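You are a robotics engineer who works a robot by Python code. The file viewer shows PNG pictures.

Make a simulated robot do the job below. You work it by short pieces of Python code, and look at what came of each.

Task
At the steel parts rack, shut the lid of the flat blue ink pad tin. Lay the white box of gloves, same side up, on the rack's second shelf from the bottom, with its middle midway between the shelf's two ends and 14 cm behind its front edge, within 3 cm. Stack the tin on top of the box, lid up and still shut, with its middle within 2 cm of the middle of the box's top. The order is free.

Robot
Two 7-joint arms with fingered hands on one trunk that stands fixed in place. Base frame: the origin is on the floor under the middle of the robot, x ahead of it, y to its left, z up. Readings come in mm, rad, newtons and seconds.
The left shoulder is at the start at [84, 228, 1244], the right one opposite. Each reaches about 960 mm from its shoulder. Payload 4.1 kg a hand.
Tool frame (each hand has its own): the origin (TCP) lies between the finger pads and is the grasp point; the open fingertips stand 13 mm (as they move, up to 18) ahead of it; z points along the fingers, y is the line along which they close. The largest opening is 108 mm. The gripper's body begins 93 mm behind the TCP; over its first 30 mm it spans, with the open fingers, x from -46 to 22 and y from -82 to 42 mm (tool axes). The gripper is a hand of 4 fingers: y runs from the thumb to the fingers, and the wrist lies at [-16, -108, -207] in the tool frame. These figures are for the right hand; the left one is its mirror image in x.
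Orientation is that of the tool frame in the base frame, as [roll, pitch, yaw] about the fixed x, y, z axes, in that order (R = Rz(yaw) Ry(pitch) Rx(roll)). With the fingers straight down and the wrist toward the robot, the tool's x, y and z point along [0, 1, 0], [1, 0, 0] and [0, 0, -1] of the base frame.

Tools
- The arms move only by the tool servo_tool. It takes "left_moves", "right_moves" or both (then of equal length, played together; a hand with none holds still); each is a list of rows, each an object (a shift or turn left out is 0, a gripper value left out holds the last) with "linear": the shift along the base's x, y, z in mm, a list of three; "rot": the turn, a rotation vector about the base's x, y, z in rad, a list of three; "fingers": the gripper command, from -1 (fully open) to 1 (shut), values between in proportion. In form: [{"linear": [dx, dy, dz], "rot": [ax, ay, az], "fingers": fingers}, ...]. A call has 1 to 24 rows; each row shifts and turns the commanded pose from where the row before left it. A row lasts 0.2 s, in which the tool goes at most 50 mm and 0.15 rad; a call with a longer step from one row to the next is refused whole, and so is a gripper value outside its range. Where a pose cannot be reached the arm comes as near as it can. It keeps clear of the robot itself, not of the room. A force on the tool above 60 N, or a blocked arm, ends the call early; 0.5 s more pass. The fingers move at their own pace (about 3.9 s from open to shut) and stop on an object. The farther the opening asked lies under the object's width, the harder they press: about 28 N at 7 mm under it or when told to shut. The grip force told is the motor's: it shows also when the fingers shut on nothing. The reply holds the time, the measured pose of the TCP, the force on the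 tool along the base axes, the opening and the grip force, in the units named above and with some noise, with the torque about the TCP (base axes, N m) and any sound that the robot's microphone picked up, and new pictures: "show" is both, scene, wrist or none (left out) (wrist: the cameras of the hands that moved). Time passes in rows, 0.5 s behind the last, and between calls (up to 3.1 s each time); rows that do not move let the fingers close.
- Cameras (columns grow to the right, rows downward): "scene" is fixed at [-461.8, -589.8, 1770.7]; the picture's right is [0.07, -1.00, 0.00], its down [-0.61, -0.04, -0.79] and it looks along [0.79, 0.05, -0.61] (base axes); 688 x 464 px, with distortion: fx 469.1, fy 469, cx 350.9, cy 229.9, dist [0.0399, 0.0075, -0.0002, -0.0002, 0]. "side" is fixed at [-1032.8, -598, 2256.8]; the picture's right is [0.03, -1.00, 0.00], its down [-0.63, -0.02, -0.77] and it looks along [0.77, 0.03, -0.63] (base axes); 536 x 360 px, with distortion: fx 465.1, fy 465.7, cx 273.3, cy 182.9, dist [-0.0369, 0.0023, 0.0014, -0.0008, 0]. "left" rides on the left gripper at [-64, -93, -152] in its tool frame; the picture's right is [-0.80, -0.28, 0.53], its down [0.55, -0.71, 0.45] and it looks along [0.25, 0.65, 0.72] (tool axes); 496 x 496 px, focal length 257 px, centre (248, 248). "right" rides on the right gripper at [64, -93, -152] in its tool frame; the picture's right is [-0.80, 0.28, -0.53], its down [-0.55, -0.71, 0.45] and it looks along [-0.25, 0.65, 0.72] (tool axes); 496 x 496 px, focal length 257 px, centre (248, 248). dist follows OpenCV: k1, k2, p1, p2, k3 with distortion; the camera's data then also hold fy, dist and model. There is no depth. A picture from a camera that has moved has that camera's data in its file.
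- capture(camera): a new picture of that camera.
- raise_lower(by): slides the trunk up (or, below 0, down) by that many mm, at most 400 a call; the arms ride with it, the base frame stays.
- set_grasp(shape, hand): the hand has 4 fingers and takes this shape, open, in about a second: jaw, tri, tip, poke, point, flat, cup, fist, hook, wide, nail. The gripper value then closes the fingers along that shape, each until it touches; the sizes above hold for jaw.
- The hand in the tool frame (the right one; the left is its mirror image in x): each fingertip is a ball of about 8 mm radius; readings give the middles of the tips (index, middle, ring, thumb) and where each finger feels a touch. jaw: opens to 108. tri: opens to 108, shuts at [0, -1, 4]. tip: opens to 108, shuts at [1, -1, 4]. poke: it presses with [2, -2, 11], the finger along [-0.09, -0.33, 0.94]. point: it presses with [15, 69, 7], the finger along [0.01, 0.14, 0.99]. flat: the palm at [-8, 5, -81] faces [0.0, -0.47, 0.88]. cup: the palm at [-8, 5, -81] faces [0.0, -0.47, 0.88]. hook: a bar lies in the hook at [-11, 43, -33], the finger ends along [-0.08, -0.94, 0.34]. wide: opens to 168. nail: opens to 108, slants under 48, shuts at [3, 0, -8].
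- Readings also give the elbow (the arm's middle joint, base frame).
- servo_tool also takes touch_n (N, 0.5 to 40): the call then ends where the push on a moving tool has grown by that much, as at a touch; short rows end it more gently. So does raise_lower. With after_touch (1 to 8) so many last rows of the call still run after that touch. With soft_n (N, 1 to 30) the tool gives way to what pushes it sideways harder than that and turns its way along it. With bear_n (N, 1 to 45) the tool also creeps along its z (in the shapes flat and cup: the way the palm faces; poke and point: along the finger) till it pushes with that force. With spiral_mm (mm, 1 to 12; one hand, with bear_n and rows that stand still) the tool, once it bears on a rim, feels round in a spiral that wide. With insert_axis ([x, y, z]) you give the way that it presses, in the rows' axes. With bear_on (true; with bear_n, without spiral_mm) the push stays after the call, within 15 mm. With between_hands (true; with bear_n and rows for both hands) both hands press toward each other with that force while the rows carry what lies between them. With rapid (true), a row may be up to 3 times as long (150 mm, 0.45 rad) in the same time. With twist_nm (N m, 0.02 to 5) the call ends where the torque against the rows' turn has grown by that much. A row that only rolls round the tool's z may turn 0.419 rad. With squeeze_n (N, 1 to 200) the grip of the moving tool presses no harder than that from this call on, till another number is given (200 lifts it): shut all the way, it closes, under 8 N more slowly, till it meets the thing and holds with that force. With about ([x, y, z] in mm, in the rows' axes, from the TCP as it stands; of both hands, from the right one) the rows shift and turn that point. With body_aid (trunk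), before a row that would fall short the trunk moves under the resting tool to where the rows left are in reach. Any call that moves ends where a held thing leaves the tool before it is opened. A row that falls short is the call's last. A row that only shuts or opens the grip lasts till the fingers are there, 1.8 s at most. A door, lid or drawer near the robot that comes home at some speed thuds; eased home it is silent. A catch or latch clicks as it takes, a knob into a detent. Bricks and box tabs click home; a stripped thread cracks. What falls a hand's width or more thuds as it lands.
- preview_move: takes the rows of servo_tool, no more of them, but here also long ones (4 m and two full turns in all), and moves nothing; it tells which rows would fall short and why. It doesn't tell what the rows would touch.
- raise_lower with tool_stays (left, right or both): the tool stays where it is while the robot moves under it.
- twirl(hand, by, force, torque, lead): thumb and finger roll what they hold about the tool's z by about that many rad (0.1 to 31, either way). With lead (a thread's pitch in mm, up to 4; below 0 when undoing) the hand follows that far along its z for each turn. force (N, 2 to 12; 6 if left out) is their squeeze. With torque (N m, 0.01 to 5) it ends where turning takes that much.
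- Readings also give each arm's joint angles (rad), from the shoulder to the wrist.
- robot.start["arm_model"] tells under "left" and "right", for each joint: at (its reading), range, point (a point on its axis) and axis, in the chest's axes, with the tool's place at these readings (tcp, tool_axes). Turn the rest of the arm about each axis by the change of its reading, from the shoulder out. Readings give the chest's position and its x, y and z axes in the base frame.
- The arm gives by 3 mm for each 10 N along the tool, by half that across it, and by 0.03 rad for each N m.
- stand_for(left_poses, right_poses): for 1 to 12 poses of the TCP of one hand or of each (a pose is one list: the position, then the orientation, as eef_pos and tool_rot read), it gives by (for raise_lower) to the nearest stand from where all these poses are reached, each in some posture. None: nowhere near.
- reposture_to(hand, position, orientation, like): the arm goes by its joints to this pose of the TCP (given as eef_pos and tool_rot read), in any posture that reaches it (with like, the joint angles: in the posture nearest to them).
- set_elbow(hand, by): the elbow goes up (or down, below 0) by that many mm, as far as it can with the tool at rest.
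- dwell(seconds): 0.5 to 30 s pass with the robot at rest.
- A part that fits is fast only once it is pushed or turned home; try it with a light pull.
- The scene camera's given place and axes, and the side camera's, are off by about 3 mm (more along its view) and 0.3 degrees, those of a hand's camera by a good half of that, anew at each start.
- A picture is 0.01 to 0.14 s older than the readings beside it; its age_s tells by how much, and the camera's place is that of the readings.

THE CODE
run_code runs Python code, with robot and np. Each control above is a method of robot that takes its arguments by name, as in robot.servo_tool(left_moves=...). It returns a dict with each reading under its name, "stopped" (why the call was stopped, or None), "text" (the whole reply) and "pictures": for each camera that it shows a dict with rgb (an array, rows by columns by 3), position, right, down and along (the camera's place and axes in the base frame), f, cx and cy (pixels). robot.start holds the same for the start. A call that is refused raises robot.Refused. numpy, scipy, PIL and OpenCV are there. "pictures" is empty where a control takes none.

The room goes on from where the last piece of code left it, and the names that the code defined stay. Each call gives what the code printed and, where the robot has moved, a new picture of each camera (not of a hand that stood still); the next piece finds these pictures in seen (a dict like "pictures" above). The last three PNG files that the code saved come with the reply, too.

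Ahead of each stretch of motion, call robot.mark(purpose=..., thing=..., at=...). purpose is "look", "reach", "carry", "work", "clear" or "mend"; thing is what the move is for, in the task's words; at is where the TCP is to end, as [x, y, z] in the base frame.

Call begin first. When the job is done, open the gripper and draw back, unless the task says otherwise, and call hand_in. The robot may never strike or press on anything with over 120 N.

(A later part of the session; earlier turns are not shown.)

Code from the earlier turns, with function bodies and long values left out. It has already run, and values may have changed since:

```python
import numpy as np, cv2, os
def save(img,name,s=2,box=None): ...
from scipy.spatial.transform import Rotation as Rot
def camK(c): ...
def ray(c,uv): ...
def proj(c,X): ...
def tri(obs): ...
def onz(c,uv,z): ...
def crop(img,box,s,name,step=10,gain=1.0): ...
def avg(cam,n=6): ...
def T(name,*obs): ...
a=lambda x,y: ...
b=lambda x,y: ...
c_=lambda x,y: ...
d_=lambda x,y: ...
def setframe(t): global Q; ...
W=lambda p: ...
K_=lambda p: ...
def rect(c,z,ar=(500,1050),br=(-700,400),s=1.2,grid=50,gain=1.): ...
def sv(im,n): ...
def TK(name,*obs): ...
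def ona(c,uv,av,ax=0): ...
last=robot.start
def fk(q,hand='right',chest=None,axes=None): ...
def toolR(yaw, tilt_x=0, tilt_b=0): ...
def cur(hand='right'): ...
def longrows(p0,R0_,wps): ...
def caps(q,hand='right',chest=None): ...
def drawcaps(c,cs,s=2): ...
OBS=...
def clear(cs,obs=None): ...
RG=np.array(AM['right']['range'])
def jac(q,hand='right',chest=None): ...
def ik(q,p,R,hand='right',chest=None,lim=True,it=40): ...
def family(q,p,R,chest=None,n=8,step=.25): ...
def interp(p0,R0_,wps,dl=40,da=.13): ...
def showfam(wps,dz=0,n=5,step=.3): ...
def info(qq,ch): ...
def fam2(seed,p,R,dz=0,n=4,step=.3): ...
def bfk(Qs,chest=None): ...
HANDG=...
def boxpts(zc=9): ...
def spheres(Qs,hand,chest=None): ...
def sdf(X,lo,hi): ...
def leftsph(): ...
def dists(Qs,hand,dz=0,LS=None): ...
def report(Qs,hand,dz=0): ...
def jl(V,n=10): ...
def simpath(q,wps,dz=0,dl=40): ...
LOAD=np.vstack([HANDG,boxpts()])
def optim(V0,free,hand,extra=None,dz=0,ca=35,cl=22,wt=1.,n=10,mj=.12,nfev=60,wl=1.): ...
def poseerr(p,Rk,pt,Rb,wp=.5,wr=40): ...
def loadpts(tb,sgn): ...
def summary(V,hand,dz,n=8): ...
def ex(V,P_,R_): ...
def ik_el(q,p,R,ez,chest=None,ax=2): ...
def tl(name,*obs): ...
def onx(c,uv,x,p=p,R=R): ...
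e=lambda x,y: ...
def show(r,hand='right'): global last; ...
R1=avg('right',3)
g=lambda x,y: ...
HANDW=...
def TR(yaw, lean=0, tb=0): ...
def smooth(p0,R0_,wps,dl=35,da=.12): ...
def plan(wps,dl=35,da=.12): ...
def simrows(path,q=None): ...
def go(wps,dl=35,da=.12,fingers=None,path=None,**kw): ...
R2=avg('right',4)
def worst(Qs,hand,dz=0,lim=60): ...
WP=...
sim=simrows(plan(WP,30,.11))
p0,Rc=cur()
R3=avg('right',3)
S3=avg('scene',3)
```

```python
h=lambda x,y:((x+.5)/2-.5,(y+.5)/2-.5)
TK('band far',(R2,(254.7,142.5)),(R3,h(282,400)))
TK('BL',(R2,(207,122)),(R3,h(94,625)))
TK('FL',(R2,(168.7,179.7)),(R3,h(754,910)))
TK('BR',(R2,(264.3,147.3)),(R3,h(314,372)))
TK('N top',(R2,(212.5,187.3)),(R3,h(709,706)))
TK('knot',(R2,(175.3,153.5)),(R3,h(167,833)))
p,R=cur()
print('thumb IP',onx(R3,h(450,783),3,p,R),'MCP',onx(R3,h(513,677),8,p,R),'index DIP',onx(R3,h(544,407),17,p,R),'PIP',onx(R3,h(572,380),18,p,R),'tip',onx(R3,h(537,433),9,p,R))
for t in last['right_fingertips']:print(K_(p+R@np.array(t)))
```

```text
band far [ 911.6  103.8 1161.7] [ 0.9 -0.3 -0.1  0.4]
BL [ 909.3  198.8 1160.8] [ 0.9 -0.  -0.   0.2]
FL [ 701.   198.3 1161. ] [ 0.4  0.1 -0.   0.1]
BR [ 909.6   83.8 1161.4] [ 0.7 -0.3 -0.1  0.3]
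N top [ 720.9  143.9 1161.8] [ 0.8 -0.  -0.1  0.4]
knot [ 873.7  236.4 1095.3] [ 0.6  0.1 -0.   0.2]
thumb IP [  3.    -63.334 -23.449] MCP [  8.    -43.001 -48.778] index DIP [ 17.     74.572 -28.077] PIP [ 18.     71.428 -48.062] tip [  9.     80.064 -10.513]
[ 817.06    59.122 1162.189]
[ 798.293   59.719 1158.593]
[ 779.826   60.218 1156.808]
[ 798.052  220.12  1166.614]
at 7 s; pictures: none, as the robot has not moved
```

```python
Rg=TR(-90,3,13);pg=W([813.5,149,1147.5])
path=plan([(pg,Rg)],8)+[(pg,Rg)]*4
n0=len(path)-4
r=go(None,path=path,fingers=lambda i,n:-0.72 if i<n0 else 1,squeeze_n=22)
print(r['text'])
```

```text
6 rows
t 12.9 stopped None tcp [ 813.9  150.3 1146.9] yaw -89.7 z [ 0.225  0.06  -0.972]
 F [-0.8  0.7  3.8] T [0.11 0.04 0.09] w 126.8 gf 22.0 tips [[9.2, 70.3, -3.6], [-9.7, 69.5, -1.9], [-26.7, 70.0, -3.3], [-7.9, -61.6, -0.1]]
 q [1.892, 1.054, -1.96, 0.963, -1.513, 1.873, -0.62] elbow [ 577.  -40. 1385.] chest [4.8, -2.2, 1207.6]
  left_mean force : [0.2, -0.01, -0.12]
  right_mean force : [-0.39, 0.46, 2.06]
  right_touch : [[8.9, 64.1, -4.2], [-10.7, 65.4, -2.1], [-27.9, 64.6, -4.4], [-7.5, -55.6, -6.6]]
  right joints allow a turn about the tool's z of : [3.491, -2.443]
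time: 12.9
left_eef_pos: [559.0, -70.0, 1428.9]
left_tool_rot: [-3.14, 0.001, 1.573]
left_contact_force: [0.4, -0.4, 0.5]
left_mean force: [0.2, -0.01, -0.12]
left_wrist_torque: [0.0, -0.01, -0.03]
left_grip_width: 107.5
left_gripper_force: 0.1
left_shape: jaw
left_fingertips: [[-9.4, 61.1, 4.3], [10.0, 60.9, 4.3], [27.6, 62.1, 0.1], [7.3, -60.9, 2.2]]
left_joint angles: [2.438, 0.654, -1.562, 1.14, -1.271, 1.546, -2.15]
left_elbow: [319.0, 241.5, 1545.2]
right_eef_pos: [681.8, -469.2, 1146.9]
right_tool_rot: [-3.08, -0.227, -0.794]
right_contact_force: [-0.1, 1.1, 3.8]
right_mean force: [-0.39, 0.46, 2.06]
right_wrist_torque: [0.11, -0.05, 0.09]
right_grip_width: 126.8
right_gripper_force: 22.0
right_shape: wide
right_fingertips: [[9.2, 70.3, -3.6], [-9.7, 69.5, -1.9], [-26.7, 70.0, -3.3], [-7.9, -61.6, -0.1]]
right_touch: [[8.9, 64.1, -4.2], [-10.7, 65.4, -2.1], [-27.9, 64.6, -4.4], [-7.5, -55.6, -6.6]]
right_joint angles: [1.892, 1.054, -1.96, 0.963, -1.513, 1.873, -0.62]
right_elbow: [379.8, -436.7, 1385.2]
right joints allow a turn about the tool's z of: [3.491, -2.443]
trunk travel left (down, up): [-714.0, 226.0]
chest position: [4.8, -2.2, 1207.6]
chest axes: [[1.0, 0.0, -0.0041], [0.0, 1.0, 0.0012], [0.0041, -0.0012, 1.0]]
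at 13 s; pictures: scene, right, side
```

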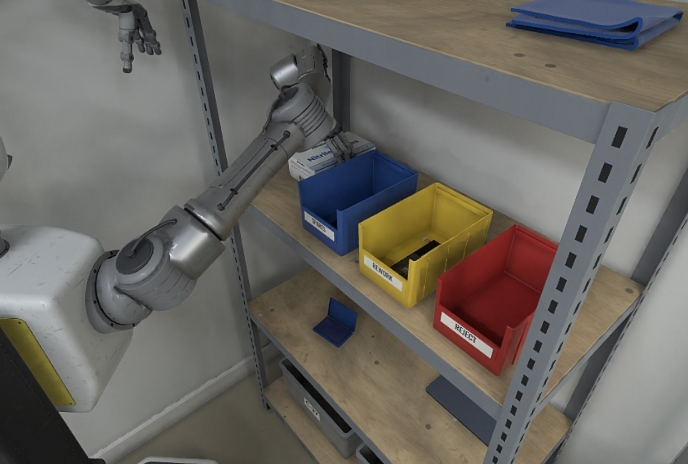

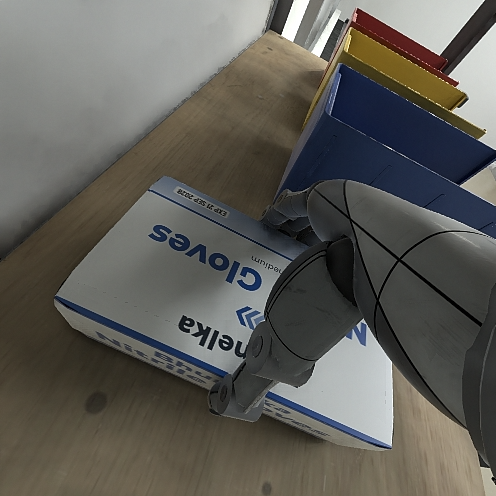

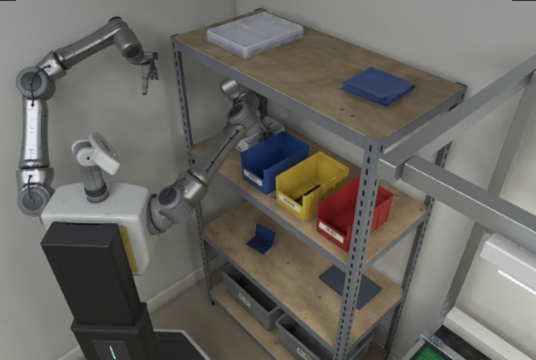

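```python
R4=avg('right',3);pose4=cur()
robot.mark(purpose='carry',thing='white box of gloves',at=W([688,-150,652]).round().tolist())
r=go([(W([812,149,1157]),TR(-90,4,13)),(W([802,147,1168]),TR(-88,6,13))],7,.03)
R5=avg('right',3);pose5=cur()
sv(np.hstack([R4['rgb'],R5['rgb'],cv2.absdiff(R4['rgb'],R5['rgb'])]),'a.png')
```

```text
4 rows
t 14.2 stopped None tcp [ 800.9  145.2 1168.1] yaw -88.3 z [ 0.219  0.094 -0.971]
 F [-0.4 -0.1 -4.3] T [-0.01 -0.08  0.  ] w 126.8 gf 21.8 tips [[9.2, 70.3, -3.6], [-9.7, 69.5, -1.9], [-28.5, 70.6, -4.1], [-7.5, -60.4, 0.6]]
 q [1.936, 1.105, -1.943, 1.038, -1.508, 1.883, -0.609] elbow [ 573.  -57. 1400.] chest [6.5, -1.9, 1208.6]
  right_touch : [[9.4, 64.3, -4.9], [-9.7, 64.2, -2.4], [-27.8, 64.9, -4.1], [-7.2, -56.0, -6.6]]
  right joints allow a turn about the tool's z of : [3.665, -2.443]
at 14 s; pictures: scene, right, side, a.png
```

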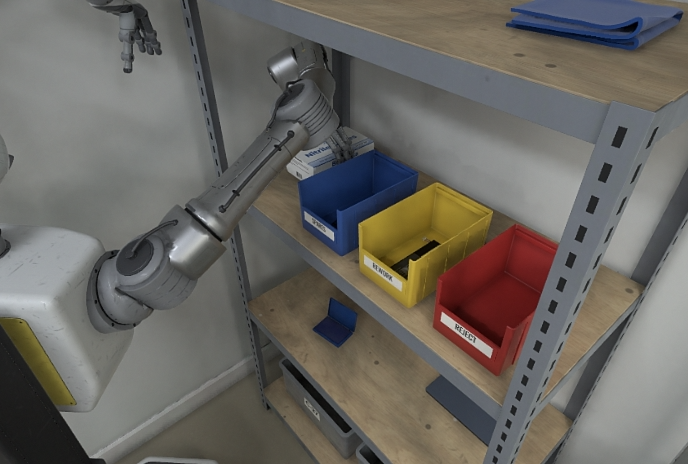

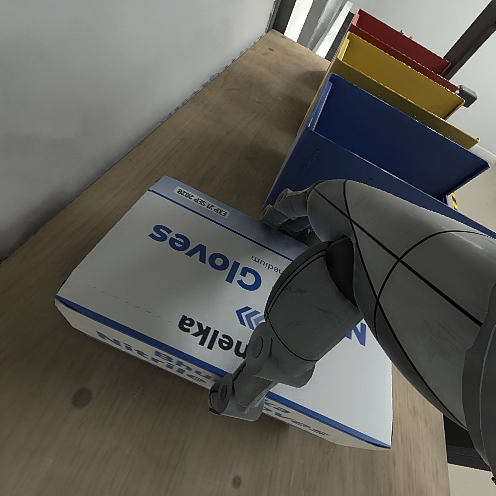

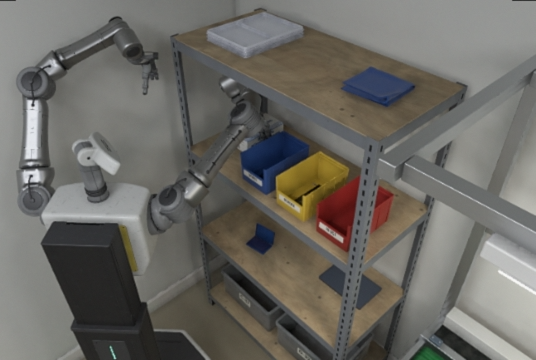

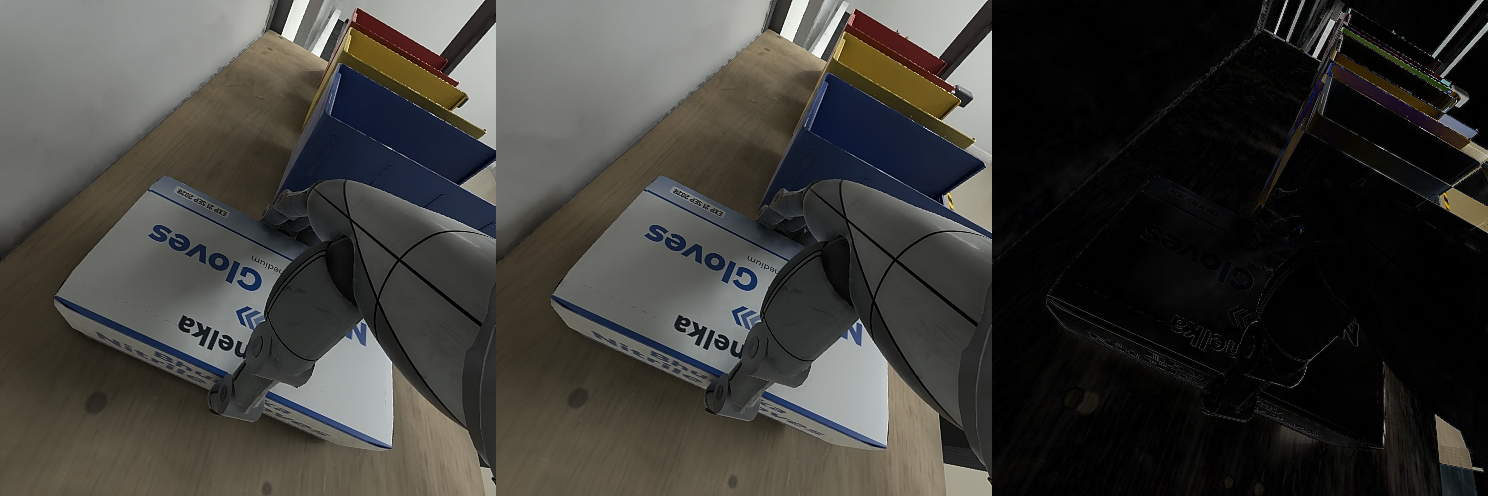

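```python
BC=np.array([805,141.3,1161.4])
sift=cv2.SIFT_create(contrastThreshold=.02)
def feats(c,mask=None):
    g=cv2.cvtColor(cv2.resize(c['rgb'],None,fx=2,fy=2,interpolation=cv2.INTER_CUBIC),cv2.COLOR_RGB2GRAY)
    k,d=sift.detectAndCompute(g,mask);return np.array([h(*x.pt) for x in k]),d
mk=np.zeros((992,992),np.uint8)
cv2.fillPoly(mk,[np.array([(100,620),(314,378),(570,505),(515,620),(480,700),(435,770)]),np.array([(640,720),(720,650),(750,720),(748,895),(540,815),(560,765),(625,760)])],255)
k3,d3=feats(R3,mk);X3=np.array([K_(onz(R3,u,1161.4))-BC for u in k3])
def boxpose(c):
    k,d=feats(c);m=[a for a,b in cv2.BFMatcher().knnMatch(d3,d,k=2) if a.distance<.75*b.distance]
    X=X3[[a.queryIdx for a in m]];U=k[[a.trainIdx for a in m]]
    H,inl=cv2.findHomography(X[:,:2],U,cv2.RANSAC,1.2);inl=inl.ravel()>0
    Kc,dd,Rc_,pc=camK(c);X=X[inl].copy();X[:,2]=0
    ok,rv,tv=cv2.solvePnP(X,U[inl],Kc,dd,flags=cv2.SOLVEPNP_IPPE);rv,tv=cv2.solvePnPRefineLM(X,U[inl],Kc,dd,rv,tv)
    Rb=Rc_.T@cv2.Rodrigues(rv)[0];pb=Rc_.T@tv.ravel()+pc
    print('inl',inl.sum(),'top middle',K_(pb).round(1),'rpy',Rot.from_matrix(Q.T@Rb).as_euler('xyz',degrees=True).round(1));return pb,Rb
boxpose(R4);pb,Rb=boxpose(R5)
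def setload(pb,Rb):
    global tB,RB,LOAD
    p,R=cur();tB=R.T@(pb-p);RB=R.T@Rb
    B=np.array([[x,y,z] for x in np.linspace(-106,106,9) for y in(-60,-30,0,30,60) for z in(0,-68)])
    LOAD=np.vstack([HANDG,np.c_[B@RB.T+tB,np.zeros(len(B))]]);print(tB)
setload(pb,Rb)
def BP(pos,yaw,lean=0,tb=0):
    Rb=Q@Rot.from_euler('zyx',[yaw,-tb,lean],degrees=True).as_matrix();R=Rb@RB.T
    return W(pos)-R@tB,R
OBS.pop('box',None)
WP=[BP([700,135,1192],12,10),BP([590,130,1200],22,12),BP([470,115,1215],45,13),BP([440,60,1245],75,12),BP([450,-60,1285],92,6),BP([450,-190,1290],92,0)]
path=plan(WP,35,.11);sim=simrows(path);report(sim,LOAD);worst(sim,LOAD)
```

```text
inl 206 top middle [ 806.   146.  1159.2] rpy [ 1.  -0.3 -0.2]
inl 235 top middle [ 795.3  140.  1180.6] rpy [ 2.9 -0.   1. ]
[ -2.832   3.875 -13.867]
[ 1.94  1.1  -1.94  1.04 -1.51  1.88 -0.61] tcp [ 799.  145. 1171.] el [ 575.  -58. 1399.] yaw -88 tilt 14  hand-s3 57 load-s3 19
[ 1.97  1.19 -1.92  1.23 -1.49  1.85 -0.54] tcp [ 767.  144. 1173.] el [ 573.  -91. 1409.] yaw -84 tilt 15  elbow-top 51 load-s3 17
[ 2.01  1.26 -1.89  1.41 -1.48  1.82 -0.48] tcp [ 734.  144. 1177.] el [ 568. -118. 1416.] yaw -80 tilt 17  elbow-top 43 load-s3 17
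[ 2.04  1.31 -1.87  1.55 -1.48  1.81 -0.42] tcp [ 700.  143. 1181.] el [ 564. -137. 1421.] yaw -76 tilt 19  elbow-top 38 load-s3 18
[ 2.07  1.34 -1.86  1.68 -1.46  1.81 -0.36] tcp [ 666.  142. 1184.] el [ 560. -149. 1425.] yaw -73 tilt 20  elbow-top 34 load-s3 18
[ 2.1   1.36 -1.84  1.79 -1.45  1.81 -0.3 ] tcp [ 632.  140. 1186.] el [ 556. -156. 1430.] yaw -70 tilt 21  elbow-top 30 load-s3 19
[ 2.13  1.37 -1.82  1.9  -1.43  1.81 -0.25] tcp [ 598.  139. 1188.] el [ 552. -161. 1435.] yaw -67 tilt 21  elbow-top 25 load-s3 22
[ 2.16  1.37 -1.79  2.01 -1.41  1.8  -0.21] tcp [ 564.  137. 1192.] el [ 548. -165. 1441.] yaw -62 tilt 22  elbow-top 21 load-s3 27
[ 2.19  1.37 -1.76  2.11 -1.39  1.79 -0.18] tcp [ 530.  134. 1195.] el [ 543. -166. 1448.] yaw -57 tilt 23  elbow-top 16 load-s3 33
[ 2.22  1.37 -1.73  2.21 -1.38  1.78 -0.17] tcp [ 498.  131. 1199.] el [ 538. -166. 1456.] yaw -51 tilt 24  elbow-top 12 load-s3 41
[ 2.25  1.37 -1.7   2.28 -1.37  1.77 -0.19] tcp [ 475.  126. 1203.] el [ 533. -169. 1462.] yaw -44 tilt 24  elbow-top 10 load-s3 50
[ 2.28  1.39 -1.67  2.33 -1.37  1.76 -0.25] tcp [ 463.  120. 1208.] el [ 529. -180. 1463.] yaw -38 tilt 24  elbow-top 12 load-s3 58
[ 2.3   1.43 -1.64  2.38 -1.38  1.75 -0.34] tcp [ 453.  112. 1213.] el [ 526. -195. 1462.] yaw -32 tilt 24  elbow-top 16 load-s3 67
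[ 2.32  1.49 -1.61  2.43 -1.38  1.74 -0.43] tcp [ 446.  102. 1218.] el [ 522. -215. 1457.] yaw -26 tilt 24  elbow-top 23 load-s3 76
[ 2.34  1.56 -1.57  2.47 -1.38  1.73 -0.56] tcp [ 440.   89. 1225.] el [ 517. -242. 1447.] yaw -20 tilt 24  elbow-top 35 load-s3 85
[ 1.76  1.57 -0.81  2.48 -1.36  1.94 -0.66] tcp [ 437.   73. 1232.] el [ 555. -237. 1384.] yaw -14 tilt 24  fore-top 71 load-s3 93
[ 1.6   1.7  -0.59  2.48 -1.32  1.89 -0.89] tcp [ 438.   48. 1243.] el [ 535. -287. 1368.] yaw -8 tilt 24  elbow-yellow 73 load-blue 93
[ 1.5   1.98 -0.53  2.46 -1.26  1.7  -1.21] tcp [ 441.   17. 1256.] el [ 467. -367. 1369.] yaw -3 tilt 22  hand-blue 72 load-blue 85
[ 1.49  2.26 -0.61  2.42 -1.17  1.52 -1.54] tcp [ 444.  -15. 1266.] el [ 380. -423. 1369.] yaw 0 tilt 20  hand-blue 71 load-blue 79
[ 1.59  2.4  -0.74  2.4  -1.13  1.51 -1.76] tcp [ 445.  -48. 1273.] el [ 336. -447. 1350.] yaw 2 tilt 19  hand-blue 72 load-blue 74
[ 1.67  2.5  -0.82  2.37 -1.11  1.55 -1.91] tcp [ 445.  -82. 1275.] el [ 302. -462. 1329.] yaw 2 tilt 17  hand-blue 73 load-yellow 75
[ 1.88  2.5  -0.93  2.34 -1.15  1.71 -1.98] tcp [ 445. -116. 1276.] el [ 315. -467. 1289.] yaw 2 tilt 15  hand-blue 74 load-yellow 74
[ 2.09  2.5  -1.03  2.3  -1.19  1.9  -2.05] tcp [ 445. -150. 1277.] el [ 334. -466. 1252.] yaw 2 tilt 14  hand-yellow 79 load-yellow 74
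[ 2.29  2.5  -1.1   2.26 -1.24  2.08 -2.12] tcp [ 445. -184. 1277.] el [ 355. -459. 1221.] yaw 2 tilt 12  hand-yellow 76 load-yellow 74
[(10, 'elbow', 'top', 'row 10'), (17, 'load', 's3', 'row 1'), (31, 'upper', 'top', 'row 11'), (34, 'fore', 'top', 'row 10'), (38, 'fore0', 'top', 'row 11'), (42, 'load', 'postL', 'row 9'), (43, 'wrist', 'postL', 'row 3'), (52, 'hand', 'blue', 'row 6'), (53, 'load', 'blue', 'row 4'), (55, 'hand', 's3', 'row 1')]
margins [ 0.62  0.06  0.62  0.03  1.35 -0.07  0.88]
at 14 s; pictures: none, as the robot has not moved
```

```python
TK('blue BL rim',(R3,h(630,247)),(S3,(373.5,149.5)),(R2,(328,163)))
TK('blue FR rim',(R3,h(981,326)),(S3,(336,212)))
for qa,qb in[([1.915,1.08,-1.965,0.995,-1.513,1.888,-0.614],[1.892,1.054,-1.96,0.963,-1.513,1.873,-0.62]),([1.892,1.054,-1.96,0.963,-1.513,1.873,-0.62],[1.936,1.105,-1.943,1.038,-1.508,1.883,-0.609])]:
    v=np.linalg.svd(jac(np.array(qa))[0])[2][-1];print(v.round(2),v@(np.array(qb)-qa))
def simdz(path,dz):
    ch=np.array(last['chest position']);q=np.array(last['right_joint angles']);p,R=cur()
    for z in np.linspace(0,dz,8):q,e=ik(q,p,R,chest=ch+[0,0,z])
    out=[q]
    for p,R in path:q,e=ik(q,p,R,chest=ch+[0,0,dz]);out.append(q)
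    return np.array(out)
WP=[BP([700,135,1192],14,9),BP([600,135,1198],35,10),BP([510,130,1205],62,10),BP([465,85,1225],88,9),BP([460,-20,1255],100,8),BP([455,-130,1260],100,8)]
path=plan(WP,35,.11)
for dz in(0,-60):
    sim=simdz(path,dz);print(dz);report(sim,LOAD,dz);worst(sim,LOAD,dz)
```

```text
blue BL rim [ 814.9   -7.2 1221.7] [ 0.2  1.5  2.1 -0.6  1.1 -1.4]
blue FR rim [ 579.4 -148.6 1219.9] [ 1.   1.7  3.1 -0.4]
[-0.32  0.1   0.75  0.   -0.49  0.3   0.02] 0.0038202735678188036
[-0.31  0.1   0.75  0.   -0.5   0.3   0.02] 0.004767597977091185
0
[ 1.93  1.1  -1.94  1.03 -1.51  1.88 -0.62] tcp [ 801.  145. 1168.] el [ 576.  -56. 1397.] yaw -88 tilt 13  hand-s3 54 load-s3 16
[ 1.97  1.19 -1.92  1.23 -1.5   1.85 -0.54] tcp [ 766.  144. 1173.] el [ 572.  -90. 1409.] yaw -84 tilt 15  elbow-top 50 load-s3 17
[ 2.01  1.26 -1.9   1.41 -1.49  1.83 -0.49] tcp [ 732.  143. 1178.] el [ 568. -118. 1417.] yaw -79 tilt 17  elbow-top 42 load-s3 18
[ 2.05  1.31 -1.88  1.57 -1.49  1.81 -0.45] tcp [ 697.  143. 1181.] el [ 563. -138. 1422.] yaw -73 tilt 18  elbow-top 37 load-s3 18
[ 2.08  1.35 -1.86  1.72 -1.5   1.79 -0.44] tcp [ 664.  143. 1183.] el [ 558. -152. 1427.] yaw -67 tilt 19  elbow-top 32 load-s3 18
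[ 2.11  1.37 -1.84  1.83 -1.51  1.77 -0.43] tcp [ 634.  144. 1185.] el [ 554. -162. 1431.] yaw -61 tilt 20  elbow-top 29 load-s3 18
[ 2.13  1.39 -1.82  1.94 -1.52  1.76 -0.44] tcp [ 606.  144. 1186.] el [ 551. -169. 1434.] yaw -54 tilt 21  elbow-top 26 load-s3 18
[ 2.16  1.4  -1.79  2.03 -1.53  1.74 -0.46] tcp [ 581.  144. 1188.] el [ 547. -176. 1437.] yaw -48 tilt 21  elbow-top 24 load-s3 21
[ 2.18  1.42 -1.77  2.12 -1.54  1.72 -0.48] tcp [ 557.  143. 1189.] el [ 544. -182. 1440.] yaw -42 tilt 22  elbow-top 23 load-s3 23
[ 2.2   1.43 -1.75  2.19 -1.54  1.7  -0.51] tcp [ 535.  142. 1191.] el [ 541. -188. 1443.] yaw -35 tilt 22  elbow-top 22 load-postL 24
[ 2.22  1.45 -1.73  2.26 -1.55  1.68 -0.56] tcp [ 516.  140. 1193.] el [ 538. -194. 1444.] yaw -29 tilt 22  elbow-top 22 load-s3 30
[ 2.23  1.47 -1.7   2.31 -1.55  1.65 -0.62] tcp [ 501.  137. 1195.] el [ 535. -203. 1444.] yaw -23 tilt 22  elbow-top 24 load-s3 35
[ 2.25  1.51 -1.68  2.37 -1.55  1.63 -0.7 ] tcp [ 487.  130. 1199.] el [ 531. -219. 1442.] yaw -17 tilt 22  elbow-top 28 load-s3 41
[ 2.28  1.57 -1.65  2.42 -1.55  1.6  -0.8 ] tcp [ 475.  120. 1203.] el [ 526. -240. 1435.] yaw -10 tilt 22  elbow-top 37 load-s3 47
[ 2.3   1.65 -1.63  2.46 -1.53  1.58 -0.93] tcp [ 465.  105. 1209.] el [ 518. -269. 1422.] yaw -4 tilt 22  elbow-top 53 load-s3 51
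[ 2.6   1.77 -1.91  2.48 -1.51  1.51 -1.12] tcp [ 459.   82. 1217.] el [ 496. -315. 1408.] yaw 1 tilt 21  fore-top 70 load-s3 56
[ 2.87  1.95 -2.1   2.48 -1.47  1.58 -1.35] tcp [ 457.   49. 1229.] el [ 487. -354. 1357.] yaw 6 tilt 21  hand-blue 56 load-blue 55
[ 2.93  2.1  -2.04  2.47 -1.43  1.71 -1.52] tcp [ 456.   15. 1238.] el [ 485. -373. 1302.] yaw 9 tilt 20  elbow-yellow 44 load-blue 51
[ 2.94  2.23 -1.92  2.46 -1.39  1.83 -1.65] tcp [ 454.  -19. 1244.] el [ 479. -384. 1258.] yaw 10 tilt 20  elbow-yellow 34 load-blue 50
[ 2.94  2.33 -1.81  2.44 -1.35  1.95 -1.74] tcp [ 453.  -54. 1246.] el [ 470. -391. 1221.] yaw 10 tilt 20  elbow-yellow 41 load-blue 52
[ 2.94  2.39 -1.78  2.43 -1.35  1.95 -1.82] tcp [ 455.  -60. 1247.] el [ 465. -393. 1200.] yaw 12 tilt 22  elbow-yellow 46 load-blue 47
[ 2.55  2.52 -1.39  2.37 -1.26  1.93 -2.04] tcp [ 450. -123. 1248.] el [ 389. -439. 1181.] yaw 10 tilt 20  hand-blue 56 load-yellow 55
[(16, 'load', 's3', 'row 0'), (22, 'elbow', 'top', 'row 9'), (24, 'load', 'postL', 'row 9'), (34, 'elbow', 'yellow', 'row 18'), (41, 'elbow', 'red', 'row 18'), (43, 'load', 'blue', 'row 5'), (43, 'wrist', 'postL', 'row 2'), (44, 'fore', 'top', 'row 11'), (49, 'hand', 'blue', 'row 17'), (49, 'upper', 'top', 'row 10'), (51, 'fore0', 'top', 'row 10'), (54, 'elbow', 's3', 'row 20'), (54, 'hand', 's3', 'row 0'), (55, 'load', 'yellow', 'row 21')]
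margins [0.03 0.04 0.47 0.03 1.31 0.06 0.96]
-60
[ 2.01  1.08 -1.95  0.93 -1.52  1.96 -0.72] tcp [ 801.  145. 1168.] el [ 564.  -49. 1359.] yaw -88 tilt 13  elbow-blue 51 load-s3 16
[ 2.06  1.17 -1.92  1.14 -1.5   1.94 -0.63] tcp [ 766.  144. 1173.] el [ 561.  -86. 1371.] yaw -84 tilt 15  hand-s3 55 load-s3 17
[ 2.1   1.25 -1.89  1.33 -1.48  1.92 -0.57] tcp [ 732.  143. 1178.] el [ 556. -115. 1377.] yaw -79 tilt 17  wrist-postL 42 load-s3 18
[ 2.14  1.3  -1.86  1.49 -1.47  1.9  -0.54] tcp [ 697.  143. 1181.] el [ 551. -137. 1382.] yaw -73 tilt 18  wrist-postL 41 load-s3 18
[ 2.17  1.34 -1.84  1.63 -1.47  1.89 -0.52] tcp [ 664.  143. 1183.] el [ 547. -153. 1386.] yaw -67 tilt 19  wrist-postL 54 load-s3 18
[ 2.2   1.37 -1.82  1.74 -1.47  1.87 -0.53] tcp [ 634.  144. 1185.] el [ 542. -164. 1389.] yaw -61 tilt 20  hand-blue 54 load-s3 18
[ 2.23  1.39 -1.79  1.85 -1.47  1.85 -0.54] tcp [ 606.  144. 1186.] el [ 538. -174. 1392.] yaw -54 tilt 21  hand-blue 53 load-s3 18
[ 2.25  1.41 -1.77  1.94 -1.47  1.83 -0.56] tcp [ 581.  144. 1188.] el [ 535. -182. 1394.] yaw -48 tilt 21  hand-blue 53 load-s3 21
[ 2.27  1.42 -1.74  2.02 -1.47  1.81 -0.59] tcp [ 557.  143. 1189.] el [ 531. -189. 1396.] yaw -42 tilt 22  hand-blue 56 load-s3 23
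[ 2.29  1.44 -1.71  2.09 -1.47  1.79 -0.63] tcp [ 535.  142. 1191.] el [ 528. -197. 1397.] yaw -35 tilt 22  hand-blue 62 load-postL 24
[ 2.31  1.46 -1.69  2.15 -1.46  1.76 -0.68] tcp [ 516.  140. 1193.] el [ 525. -205. 1398.] yaw -29 tilt 22  hand-blue 69 load-s3 30
[ 2.33  1.48 -1.66  2.2  -1.46  1.74 -0.74] tcp [ 501.  137. 1195.] el [ 522. -214. 1397.] yaw -23 tilt 22  hand-blue 74 load-s3 35
[ 2.35  1.52 -1.63  2.25 -1.46  1.71 -0.82] tcp [ 487.  130. 1199.] el [ 519. -229. 1393.] yaw -17 tilt 22  hand-blue 77 load-s3 41
[ 2.36  1.58 -1.61  2.29 -1.44  1.69 -0.93] tcp [ 475.  120. 1203.] el [ 515. -248. 1385.] yaw -10 tilt 22  hand-blue 78 load-s3 47
[ 2.38  1.65 -1.58  2.33 -1.42  1.67 -1.05] tcp [ 465.  105. 1209.] el [ 510. -273. 1372.] yaw -4 tilt 22  hand-blue 77 load-s3 51
[ 2.41  1.76 -1.54  2.35 -1.39  1.65 -1.22] tcp [ 459.   82. 1217.] el [ 501. -307. 1350.] yaw 1 tilt 21  elbow-yellow 66 load-s3 56
[ 2.44  1.89 -1.51  2.35 -1.34  1.68 -1.42] tcp [ 457.   49. 1229.] el [ 488. -343. 1318.] yaw 6 tilt 21  elbow-yellow 50 load-blue 55
[ 2.48  2.   -1.48  2.33 -1.29  1.72 -1.58] tcp [ 456.   15. 1238.] el [ 475. -371. 1287.] yaw 9 tilt 20  elbow-yellow 44 load-blue 51
[ 2.51  2.1  -1.45  2.32 -1.26  1.78 -1.69] tcp [ 454.  -19. 1244.] el [ 462. -391. 1258.] yaw 10 tilt 20  elbow-yellow 49 load-blue 50
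[ 2.54  2.19 -1.41  2.3  -1.23  1.86 -1.78] tcp [ 453.  -54. 1246.] el [ 450. -406. 1229.] yaw 10 tilt 20  hand-blue 53 load-blue 52
[ 2.57  2.27 -1.37  2.27 -1.22  1.94 -1.87] tcp [ 451.  -89. 1247.] el [ 438. -417. 1201.] yaw 10 tilt 20  hand-blue 55 load-blue 58
[ 2.37  2.38 -1.19  2.23 -1.18  1.93 -2.02] tcp [ 450. -123. 1248.] el [ 395. -442. 1184.] yaw 10 tilt 20  hand-blue 56 load-yellow 55
[(16, 'load', 's3', 'row 0'), (24, 'load', 'postL', 'row 9'), (41, 'wrist', 'postL', 'row 3'), (43, 'load', 'blue', 'row 5'), (44, 'elbow', 'yellow', 'row 17'), (49, 'hand', 'blue', 'row 17'), (50, 'elbow', 'red', 'row 18'), (51, 'elbow', 'blue', 'row 0'), (54, 'hand', 's3', 'row 0'), (55, 'load', 'yellow', 'row 21')]
margins [0.4  0.18 0.62 0.16 1.34 0.04 0.98]
at 14 s; pictures: none, as the robot has not moved
```

```python
r=robot.raise_lower(by=-60,tool_stays='right');show(r)
OBS['blue']=([580,-150,1093],[818,-5,1224])
WP=[BP([700,130,1196],14,9),BP([600,126,1203],35,10),BP([510,120,1210],62,10),BP([463,80,1228],88,9),BP([455,-20,1255],98,8),BP([450,-125,1258],98,8)]
path=plan(WP,35,.11);sim=simrows(path);report(sim[::2],LOAD);worst(sim,LOAD);print(len(path))
p0,Rc=cur();print(robot.preview_move(right_moves=longrows(p0,Rc,path))['text'])
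R6=avg('right',2);pb,Rb=boxpose(R6);print(cur()[1].T@(pb-cur()[0]))
```

```text
t 15.8 stopped None tcp [ 801.   145.1 1168.1] yaw -88.3 z [ 0.231  0.095 -0.968]
 F [-0.1 -0.6 -4.6] T [0.03 0.   0.02] w 126.4 gf 22.0 tips [[9.2, 70.3, -3.6], [-9.7, 69.5, -1.9], [-27.2, 69.8, -4.0], [-7.5, -60.4, 0.6]]
 q [2.021, 1.084, -1.948, 0.948, -1.524, 1.963, -0.7] elbow [ 558.  -56. 1362.] chest [5.3, -1.8, 1147.9]
  right_touch : [[9.1, 63.2, -5.0], [-9.6, 64.3, -1.3], [-27.1, 64.8, -3.3], [-7.5, -55.5, -6.8]]
[ 2.02  1.08 -1.95  0.95 -1.52  1.96 -0.7 ] tcp [ 797.  145. 1172.] el [ 561.  -52. 1362.] yaw -88 tilt 14  elbow-blue 54 load-s3 19
[ 2.11  1.25 -1.89  1.32 -1.48  1.92 -0.58] tcp [ 734.  139. 1181.] el [ 554. -117. 1378.] yaw -79 tilt 17  wrist-postL 45 load-s3 21
[ 2.18  1.35 -1.85  1.62 -1.47  1.9  -0.54] tcp [ 666.  137. 1187.] el [ 544. -158. 1386.] yaw -68 tilt 19  hand-blue 52 load-s3 23
[ 2.24  1.41 -1.8   1.84 -1.47  1.86 -0.56] tcp [ 609.  135. 1191.] el [ 536. -182. 1391.] yaw -55 tilt 21  hand-blue 47 load-s3 23
[ 2.29  1.45 -1.75  2.01 -1.47  1.83 -0.61] tcp [ 560.  133. 1194.] el [ 529. -199. 1394.] yaw -42 tilt 22  hand-blue 46 load-s3 28
[ 2.33  1.48 -1.7   2.15 -1.46  1.78 -0.69] tcp [ 520.  131. 1197.] el [ 522. -215. 1395.] yaw -30 tilt 22  hand-blue 57 load-s3 35
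[ 2.36  1.54 -1.64  2.24 -1.45  1.73 -0.83] tcp [ 489.  123. 1203.] el [ 516. -236. 1390.] yaw -18 tilt 22  hand-blue 67 load-s3 44
[ 2.4   1.65 -1.59  2.32 -1.42  1.68 -1.04] tcp [ 466.  103. 1211.] el [ 508. -274. 1373.] yaw -6 tilt 22  hand-blue 70 load-s3 53
[ 2.45  1.86 -1.52  2.35 -1.34  1.69 -1.36] tcp [ 454.   52. 1229.] el [ 489. -337. 1325.] yaw 4 tilt 21  hand-blue 54 load-blue 54
[ 2.52  2.07 -1.46  2.33 -1.26  1.8  -1.62] tcp [ 450.  -15. 1243.] el [ 465. -386. 1266.] yaw 8 tilt 20  elbow-yellow 46 load-blue 50
[ 2.59  2.24 -1.38  2.29 -1.22  1.96 -1.8 ] tcp [ 446.  -84. 1246.] el [ 442. -414. 1208.] yaw 8 tilt 20  hand-blue 52 load-blue 58
[(18, 'load', 's3', 'row 1'), (34, 'load', 'blue', 'row 5'), (34, 'load', 'postL', 'row 9'), (45, 'hand', 'blue', 'row 7'), (45, 'wrist', 'postL', 'row 2'), (46, 'elbow', 'yellow', 'row 17'), (51, 'elbow', 'red', 'row 18'), (54, 'elbow', 'blue', 'row 0'), (57, 'hand', 's3', 'row 1'), (59, 'wrist', 'top', 'row 7')]
margins [0.38 0.21 0.62 0.16 1.34 0.04 1.05]
21
every row is in reach
right fingertips at the last pose, as now bent (base frame): [[292.0, -433.0, 1251.0], [282.0, -447.0, 1243.0], [272.0, -461.0, 1239.0], [178.0, -368.0, 1245.0]]
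inl 169 top middle [ 793.9  141.1 1180.4] rpy [ 3.1 -0.1  1.1]
[ -4.095   2.681 -13.934]
at 16 s; pictures: scene, left, side
```

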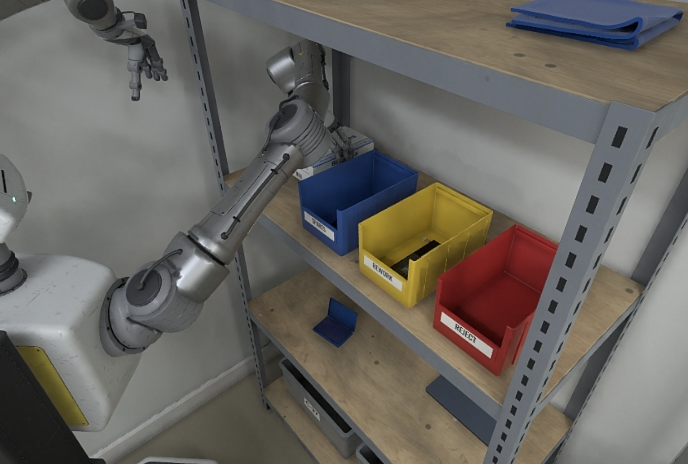

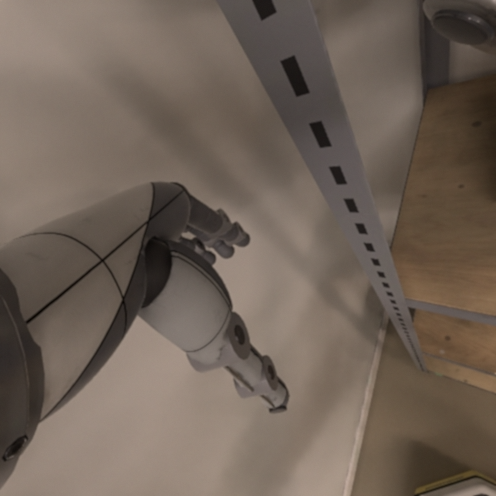

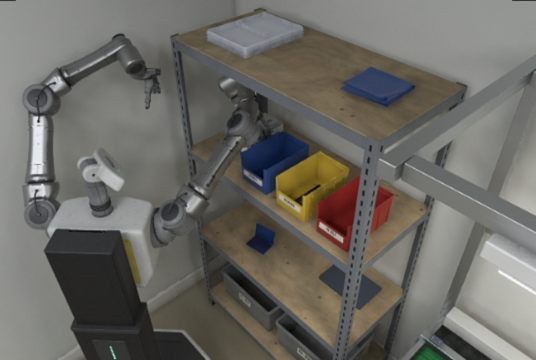

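```python
WP=[BP([700,130,1196],14,9),BP([600,126,1203],35,10),BP([510,120,1210],62,10),BP([462,80,1228],88,9),BP([449,-10,1250],97,8),BP([442,-95,1250],97,8)]
path=plan(WP,31,.10);sim=simrows(path);worst(sim,LOAD);report(sim[-1:],LOAD);print(len(path))
C,rr,nm,_,_=spheres(sim[-1:],LOAD);print('max a',(C[0,:,0]+rr).max())
p0,Rc=cur();tx=robot.preview_move(right_moves=longrows(p0,Rc,path))['text'];print(tx)
if tx.startswith('every') and len(path)<=24:
    r=go(None,path=path)
    report([last['right_joint angles']],LOAD)
    C,rr,nm,_,_=spheres([last['right_joint angles']],LOAD);print({n:int(max((C[0,:,0]+rr)[[k==n for k in nm]])) for n in set(nm)})
    R7=avg('right',2);pb,Rb=boxpose(R7);print(cur()[1].T@(pb-cur()[0]))
```

```text
[(18, 'load', 's3', 'row 1'), (34, 'load', 'postL', 'row 10'), (35, 'load', 'blue', 'row 6'), (44, 'wrist', 'postL', 'row 3'), (45, 'elbow', 'yellow', 'row 19'), (45, 'hand', 'blue', 'row 8'), (51, 'elbow', 'red', 'row 20'), (54, 'elbow', 'blue', 'row 0'), (56, 'hand', 's3', 'row 1'), (59, 'wrist', 'top', 'row 7')]
margins [0.37 0.31 0.62 0.16 1.34 0.03 1.24]
[ 2.59  2.26 -1.37  2.33 -1.2   1.98 -1.76] tcp [ 437.  -88. 1238.] el [ 440. -415. 1203.] yaw 7 tilt 20  hand-blue 61 load-blue 69
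22
max a 522.6763981603694
every row is in reach
right fingertips at the last pose, as now bent (base frame): [[308.0, -407.0, 1243.0], [297.0, -421.0, 1235.0], [287.0, -434.0, 1231.0], [194.0, -340.0, 1237.0]]
22 rows
t 20.7 stopped None tcp [ 437.8  -88.6 1238. ] yaw 7.9 z [-0.072  0.346 -0.936]
 F [ 0.5  0.2 -5.3] T [0.03 0.01 0.  ] w 126.0 gf 21.6 tips [[9.2, 70.3, -3.6], [-9.2, 70.2, -0.9], [-27.3, 68.9, -4.1], [-7.5, -60.4, 0.6]]
 q [2.429, 2.267, -1.239, 2.325, -1.173, 1.918, -1.782] elbow [ 422. -427. 1211.] chest [2.2, -2.3, 1147.8]
  right_touch : [[8.9, 63.7, -5.3], [-9.5, 64.8, -0.3], [-27.2, 63.9, -3.6], [-6.8, -55.7, -7.6]]
  right joints allow a turn about the tool's z of : [5.061, -1.047]
[ 2.43  2.27 -1.24  2.33 -1.17  1.92 -1.78] tcp [ 433.  -89. 1240.] el [ 423. -428. 1211.] yaw 7 tilt 20  hand-blue 64 load-blue 72
{'fore0': 471, 'load': 511, 'elbow': 506, 'wrist': 453, 'hand': 515, 'fore': 481, 'upper': 475}
inl 168 top middle [ 443.5  -95.7 1249.5] rpy [-0.5 -7.6 97.4]
[ -3.217   4.463 -13.575]
at 21 s; pictures: scene, right, side
```

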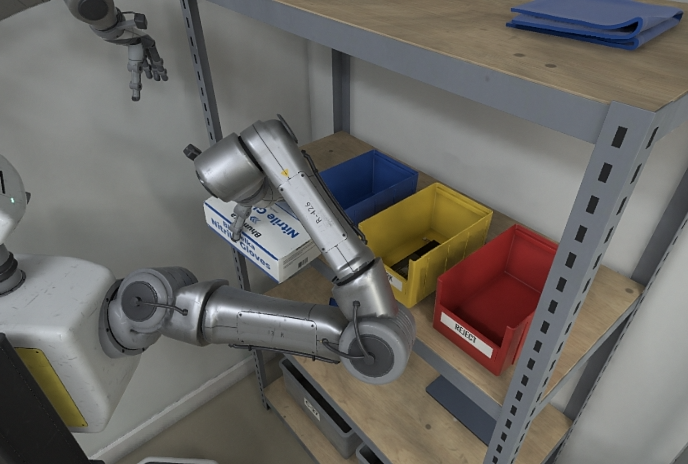

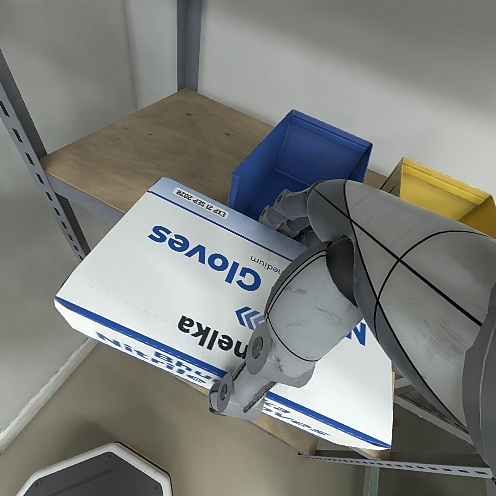

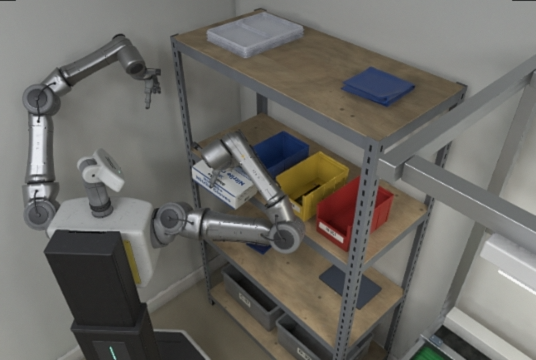

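```python
setload(pb,Rb)
OBS['tin']=([645,-30,599],[757,95,685])
def simride(wps,dz,dl=35,da=.11):
    ch=np.array(last['chest position'])+[0,0,dz];q=np.array(last['right_joint angles']);p,R=cur();out=[q]
    for p,R in smooth(p+[0,0,dz],R,wps,dl,da):q,e=ik(q,p,R,chest=ch);out.append(q)
    return np.array(out)
print('left max a,b',max(max(K_(p)[0],K_(q)[0])+r for n,p,q,r in caps(last['left_joint angles'],'left')),max(max(K_(p)[1],K_(q)[1])+r for n,p,q,r in caps(last['left_joint angles'],'left')),leftsph()[-4:].round())
WP=[BP([510,-140,770],94,5),BP([620,-158,705],90,1),BP([688,-156,680],90,0),BP([688,-156,667],90,0)]
WT=[(W([690,-140,700]),TR(3,10,0)),(W([705,40,710]),TR(10,5,0)),(W([705,45,670]),TR(10,5,0)),(W([610,35,630]),TR(10,5,0)),(W([690,40,640]),TR(10,5,0)),(W([690,40,612]),TR(10,5,0)),(W([690,20,710]),TR(10,5,0)),(W([690,-145,690]),TR(0,5,0))]
for dz in(-400,-500):
    sim=simride(WP,dz);print(dz);report(sim,LOAD,dz);worst(sim,LOAD,dz)
    sim2=simride(WP+WT,dz)[len(sim):];report(sim2[::2],HANDG,dz);worst(sim2,HANDG,dz)
```

```text
[ -3.217   4.463 -13.575]
left max a,b 471.71481097011474 479.36813641026356 [[ 397.  307. 1367.   28.]
 [ 481.  396. 1364.   28.]
 [ 473.  388. 1418.   28.]
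 [ 401.  311. 1418.   28.]]
-400
[ 2.43  2.27 -1.24  2.33 -1.17  1.92 -1.78] tcp [433. -89. 840.] el [ 423. -428.  811.] yaw 7 tilt 20  wrist-s3 92 load-chest 142
[ 2.42  2.38 -1.31  2.34 -1.25  1.89 -1.9 ] tcp [ 454. -104.  813.] el [ 401. -441.  778.] yaw 6 tilt 20  wrist-s3 75 load-s2 146
[ 2.41  2.47 -1.37  2.35 -1.32  1.87 -2.  ] tcp [ 473. -118.  790.] el [ 381. -449.  751.] yaw 5 tilt 19  wrist-s3 65 load-s2 123
[ 2.79  2.53 -1.64  2.34 -1.49  2.07 -2.05] tcp [ 494. -129.  767.] el [ 423. -415.  695.] yaw 4 tilt 18  wrist-s3 58 load-tin 99
[ 2.25  2.53 -1.45  2.32 -1.46  1.71 -2.12] tcp [ 520. -127.  756.] el [ 350. -462.  754.] yaw 3 tilt 16  wrist-s3 48 load-tin 69
[ 2.25  2.53 -1.54  2.29 -1.54  1.67 -2.15] tcp [ 547. -131.  739.] el [ 352. -462.  753.] yaw 2 tilt 14  wrist-s3 44 load-tin 37
[ 2.23  2.53 -1.65  2.24 -1.62  1.58 -2.19] tcp [ 579. -134.  716.] el [ 352. -462.  752.] yaw 1 tilt 14  wrist-s3 56 load-tin 4
[ 1.91  2.53 -1.58  2.19 -1.59  1.33 -2.23] tcp [ 606. -149.  699.] el [ 320. -472.  804.] yaw 0 tilt 14  wrist-s3 73 load-tin 17
[ 1.91  2.49 -1.65  2.12 -1.62  1.27 -2.26] tcp [ 635. -151.  687.] el [ 333. -468.  808.] yaw 0 tilt 13  hand-s2 70 load-tin 20
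[ 1.91  2.43 -1.71  2.03 -1.64  1.22 -2.29] tcp [ 668. -150.  679.] el [ 354. -460.  816.] yaw 0 tilt 13  hand-s2 62 load-tin 20
[ 1.9   2.41 -1.79  2.01 -1.67  1.14 -2.29] tcp [ 683. -150.  655.] el [ 361. -457.  818.] yaw 0 tilt 13  hand-s2 38 load-s2 0
[(0, 'load', 's2', 'row 10'), (4, 'load', 'tin', 'row 6'), (38, 'hand', 's2', 'row 10'), (44, 'wrist', 's3', 'row 5'), (56, 'fore', 's3', 'row 5')]
margins [ 0.18  0.04  0.77  0.16  1.19 -0.06  0.71]
[ 1.77  2.33 -1.59  1.98 -1.62  1.18 -2.32] tcp [ 691. -135.  701.] el [ 377. -445.  851.] yaw 3 tilt 9  wrist-s3 68
[ 1.77  2.15 -1.55  1.98 -1.68  1.23 -2.2 ] tcp [699. -65. 707.] el [ 434. -409.  871.] yaw 6 tilt 7  hand-tin 20
[ 1.77  1.95 -1.53  1.95 -1.72  1.27 -2.09] tcp [703.   4. 709.] el [ 486. -360.  887.] yaw 9 tilt 5  hand-tin 12
[ 1.73  1.84 -1.56  1.95 -1.79  1.23 -1.97] tcp [705.  45. 676.] el [ 513. -328.  891.] yaw 9 tilt 4  hand-tin -6
[ 1.71  1.88 -1.57  2.16 -1.86  1.24 -1.79] tcp [652.  39. 640.] el [ 505. -340.  888.] yaw 9 tilt 4  hand-tin -46
[ 1.7   1.89 -1.57  2.21 -1.88  1.25 -1.75] tcp [637.  37. 633.] el [ 503. -343.  887.] yaw 9 tilt 4  hand-tin -47
[ 1.66  1.85 -1.61  2.05 -1.88  1.15 -1.85] tcp [690.  40. 624.] el [ 513. -331.  886.] yaw 9 tilt 4  hand-tin -17
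[ 1.73  1.89 -1.56  2.02 -1.79  1.23 -1.95] tcp [690.  33. 670.] el [ 503. -341.  889.] yaw 9 tilt 4  hand-tin -12
[ 1.78  1.99 -1.52  1.99 -1.72  1.3  -2.08] tcp [690.  -7. 710.] el [ 477. -370.  885.] yaw 8 tilt 4  hand-tin 15
[ 1.77  2.16 -1.53  2.01 -1.7   1.29 -2.16] tcp [690. -76. 703.] el [ 431. -411.  870.] yaw 4 tilt 4  hand-tin 26
[ 1.75  2.31 -1.57  2.   -1.7   1.25 -2.25] tcp [ 690. -145.  690.] el [ 382. -442.  856.] yaw 0 tilt 4  wrist-s3 69
[(-47, 'hand', 'tin', 'row 10'), (12, 'hand', 's2', 'row 12'), (44, 'wrist', 's3', 'row 5'), (55, 'fore', 's3', 'row 5')]
margins [1.19 0.23 0.96 0.25 0.98 0.71 0.68]
-500
[ 2.43  2.27 -1.24  2.33 -1.17  1.92 -1.78] tcp [433. -89. 740.] el [ 423. -428.  711.] yaw 7 tilt 20  elbow-s2 83 load-s2 79
[ 2.42  2.29 -1.26  2.23 -1.24  1.96 -1.9 ] tcp [ 462. -109.  751.] el [ 418. -431.  705.] yaw 6 tilt 19  elbow-s2 81 load-s2 84
[ 2.34  2.32 -1.24  2.15 -1.3   1.95 -2.02] tcp [ 489. -127.  757.] el [ 407. -438.  703.] yaw 5 tilt 18  wrist-s3 67 load-s2 92
[ 2.32  2.33 -1.28  2.1  -1.37  1.94 -2.1 ] tcp [ 521. -138.  755.] el [ 404. -439.  701.] yaw 3 tilt 17  wrist-s3 48 load-tin 68
[ 2.3   2.36 -1.35  2.07 -1.44  1.88 -2.16] tcp [ 549. -144.  739.] el [ 397. -443.  695.] yaw 2 tilt 16  wrist-s3 47 load-tin 35
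[ 2.28  2.38 -1.42  2.06 -1.51  1.82 -2.21] tcp [ 576. -149.  719.] el [ 391. -446.  689.] yaw 1 tilt 15  wrist-s3 57 load-tin 17
[ 2.26  2.39 -1.5   2.03 -1.56  1.74 -2.25] tcp [ 603. -151.  699.] el [ 389. -448.  687.] yaw 0 tilt 14  wrist-s3 74 load-tin 20
[ 2.25  2.37 -1.57  1.98 -1.6   1.67 -2.29] tcp [ 634. -151.  687.] el [ 394. -445.  692.] yaw 0 tilt 13  hand-s2 70 load-tin 20
[ 2.23  2.34 -1.64  1.9  -1.63  1.6  -2.34] tcp [ 667. -150.  679.] el [ 403. -440.  700.] yaw 0 tilt 13  hand-s2 62 load-tin 20
[ 2.22  2.35 -1.71  1.9  -1.66  1.52 -2.35] tcp [ 683. -150.  655.] el [ 401. -441.  697.] yaw 0 tilt 13  hand-s2 38 load-s2 0
[(0, 'load', 's2', 'row 9'), (17, 'load', 'tin', 'row 5'), (38, 'hand', 's2', 'row 9'), (47, 'wrist', 's3', 'row 4'), (58, 'fore', 's3', 'row 4')]
margins [0.54 0.17 0.86 0.19 1.21 0.05 0.65]
[ 2.23  2.28 -1.64  1.85 -1.66  1.58 -2.39] tcp [ 688. -144.  691.] el [ 417. -431.  715.] yaw 2 tilt 10  hand-s2 78
[ 2.23  2.11 -1.67  1.83 -1.65  1.56 -2.33] tcp [697. -83. 706.] el [ 454. -399.  755.] yaw 6 tilt 7  hand-tin 33
[ 2.21  1.95 -1.71  1.8  -1.65  1.51 -2.24] tcp [702. -15. 709.] el [ 486. -358.  792.] yaw 8 tilt 5  hand-tin 12
[ 2.17  1.81 -1.74  1.78 -1.65  1.45 -2.14] tcp [705.  43. 698.] el [ 509. -318.  818.] yaw 9 tilt 4  hand-tin 0
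[ 2.14  1.86 -1.77  1.96 -1.7   1.4  -2.01] tcp [673.  42. 648.] el [ 503. -333.  806.] yaw 9 tilt 4  hand-tin -29
[ 2.17  1.91 -1.75  2.17 -1.7   1.47 -1.86] tcp [612.  35. 630.] el [ 494. -347.  798.] yaw 9 tilt 4  hand-tin -43
[ 2.12  1.87 -1.79  1.96 -1.71  1.37 -2.02] tcp [680.  39. 639.] el [ 502. -335.  803.] yaw 9 tilt 4  hand-tin -23
[ 2.12  1.87 -1.79  1.92 -1.7   1.36 -2.05] tcp [690.  37. 641.] el [ 503. -334.  803.] yaw 9 tilt 4  hand-tin -12
[ 2.21  1.86 -1.72  1.82 -1.64  1.5  -2.16] tcp [690.  23. 708.] el [ 500. -334.  810.] yaw 9 tilt 4  hand-tin 13
[ 2.23  2.01 -1.69  1.85 -1.66  1.58 -2.24] tcp [690. -44. 707.] el [ 474. -375.  778.] yaw 6 tilt 4  hand-tin 12
[ 2.24  2.16 -1.66  1.86 -1.71  1.64 -2.32] tcp [ 690. -112.  697.] el [ 445. -408.  744.] yaw 2 tilt 4  hand-tin 60
[(-50, 'hand', 'tin', 'row 9'), (4, 'hand', 's2', 'row 13'), (49, 'wrist', 's3', 'row 5')]
margins [0.72 0.29 0.75 0.35 1.13 0.35 0.62]
at 21 s; pictures: none, as the robot has not moved
```

```python
r=robot.raise_lower(by=-400);show(r)
if r['stopped'] is None:
    r=robot.raise_lower(by=-120);show(r)
R8=avg('right',3);S8=avg('scene',3);L8=avg('left',3);pb,Rb=boxpose(R8);print(cur()[1].T@(pb-cur()[0]))
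save(R8['rgb'],'a.png',2)
```

```text
t 26.3 stopped None tcp [436.9 -87.  838.4] yaw 8.0 z [-0.066  0.342 -0.937]
 F [ 0.8  0.7 -5.1] T [-0.    0.01 -0.01] w 126.1 gf 21.6 tips [[9.3, 69.6, -2.8], [-9.7, 70.2, -1.0], [-26.8, 70.0, -2.7], [-7.5, -60.4, 0.6]]
 q [2.423, 2.262, -1.234, 2.323, -1.176, 1.918, -1.785] elbow [ 426. -426.  813.] chest [1.2, -2.1, 747.7]
  right_touch : [[9.0, 64.2, -5.0], [-10.1, 64.3, -0.8], [-26.9, 64.3, -3.2], [-6.9, -56.2, -7.3]]
t 28.3 stopped None tcp [436.3 -87.3 718.7] yaw 8.0 z [-0.066  0.342 -0.937]
 F [ 0.2 -1.1 -4.1] T [-0.    0.04 -0.02] w 125.7 gf 21.7 tips [[9.3, 69.6, -2.8], [-9.7, 70.2, -1.0], [-26.9, 68.8, -3.8], [-7.5, -60.4, 0.6]]
 q [2.423, 2.264, -1.232, 2.325, -1.176, 1.918, -1.785] elbow [ 422. -429.  695.] chest [0.1, -0.4, 627.1]
  right_touch : [[9.4, 63.8, -5.3], [-9.8, 64.4, -1.2], [-27.2, 63.2, -3.2], [-7.2, -55.5, -5.6]]
inl 200 top middle [442.2 -94.2 728.5] rpy [-0.7 -7.4 97.5]
[ -3.721   4.738 -11.982]
at 28 s; pictures: scene, right, left, side, a.png
```

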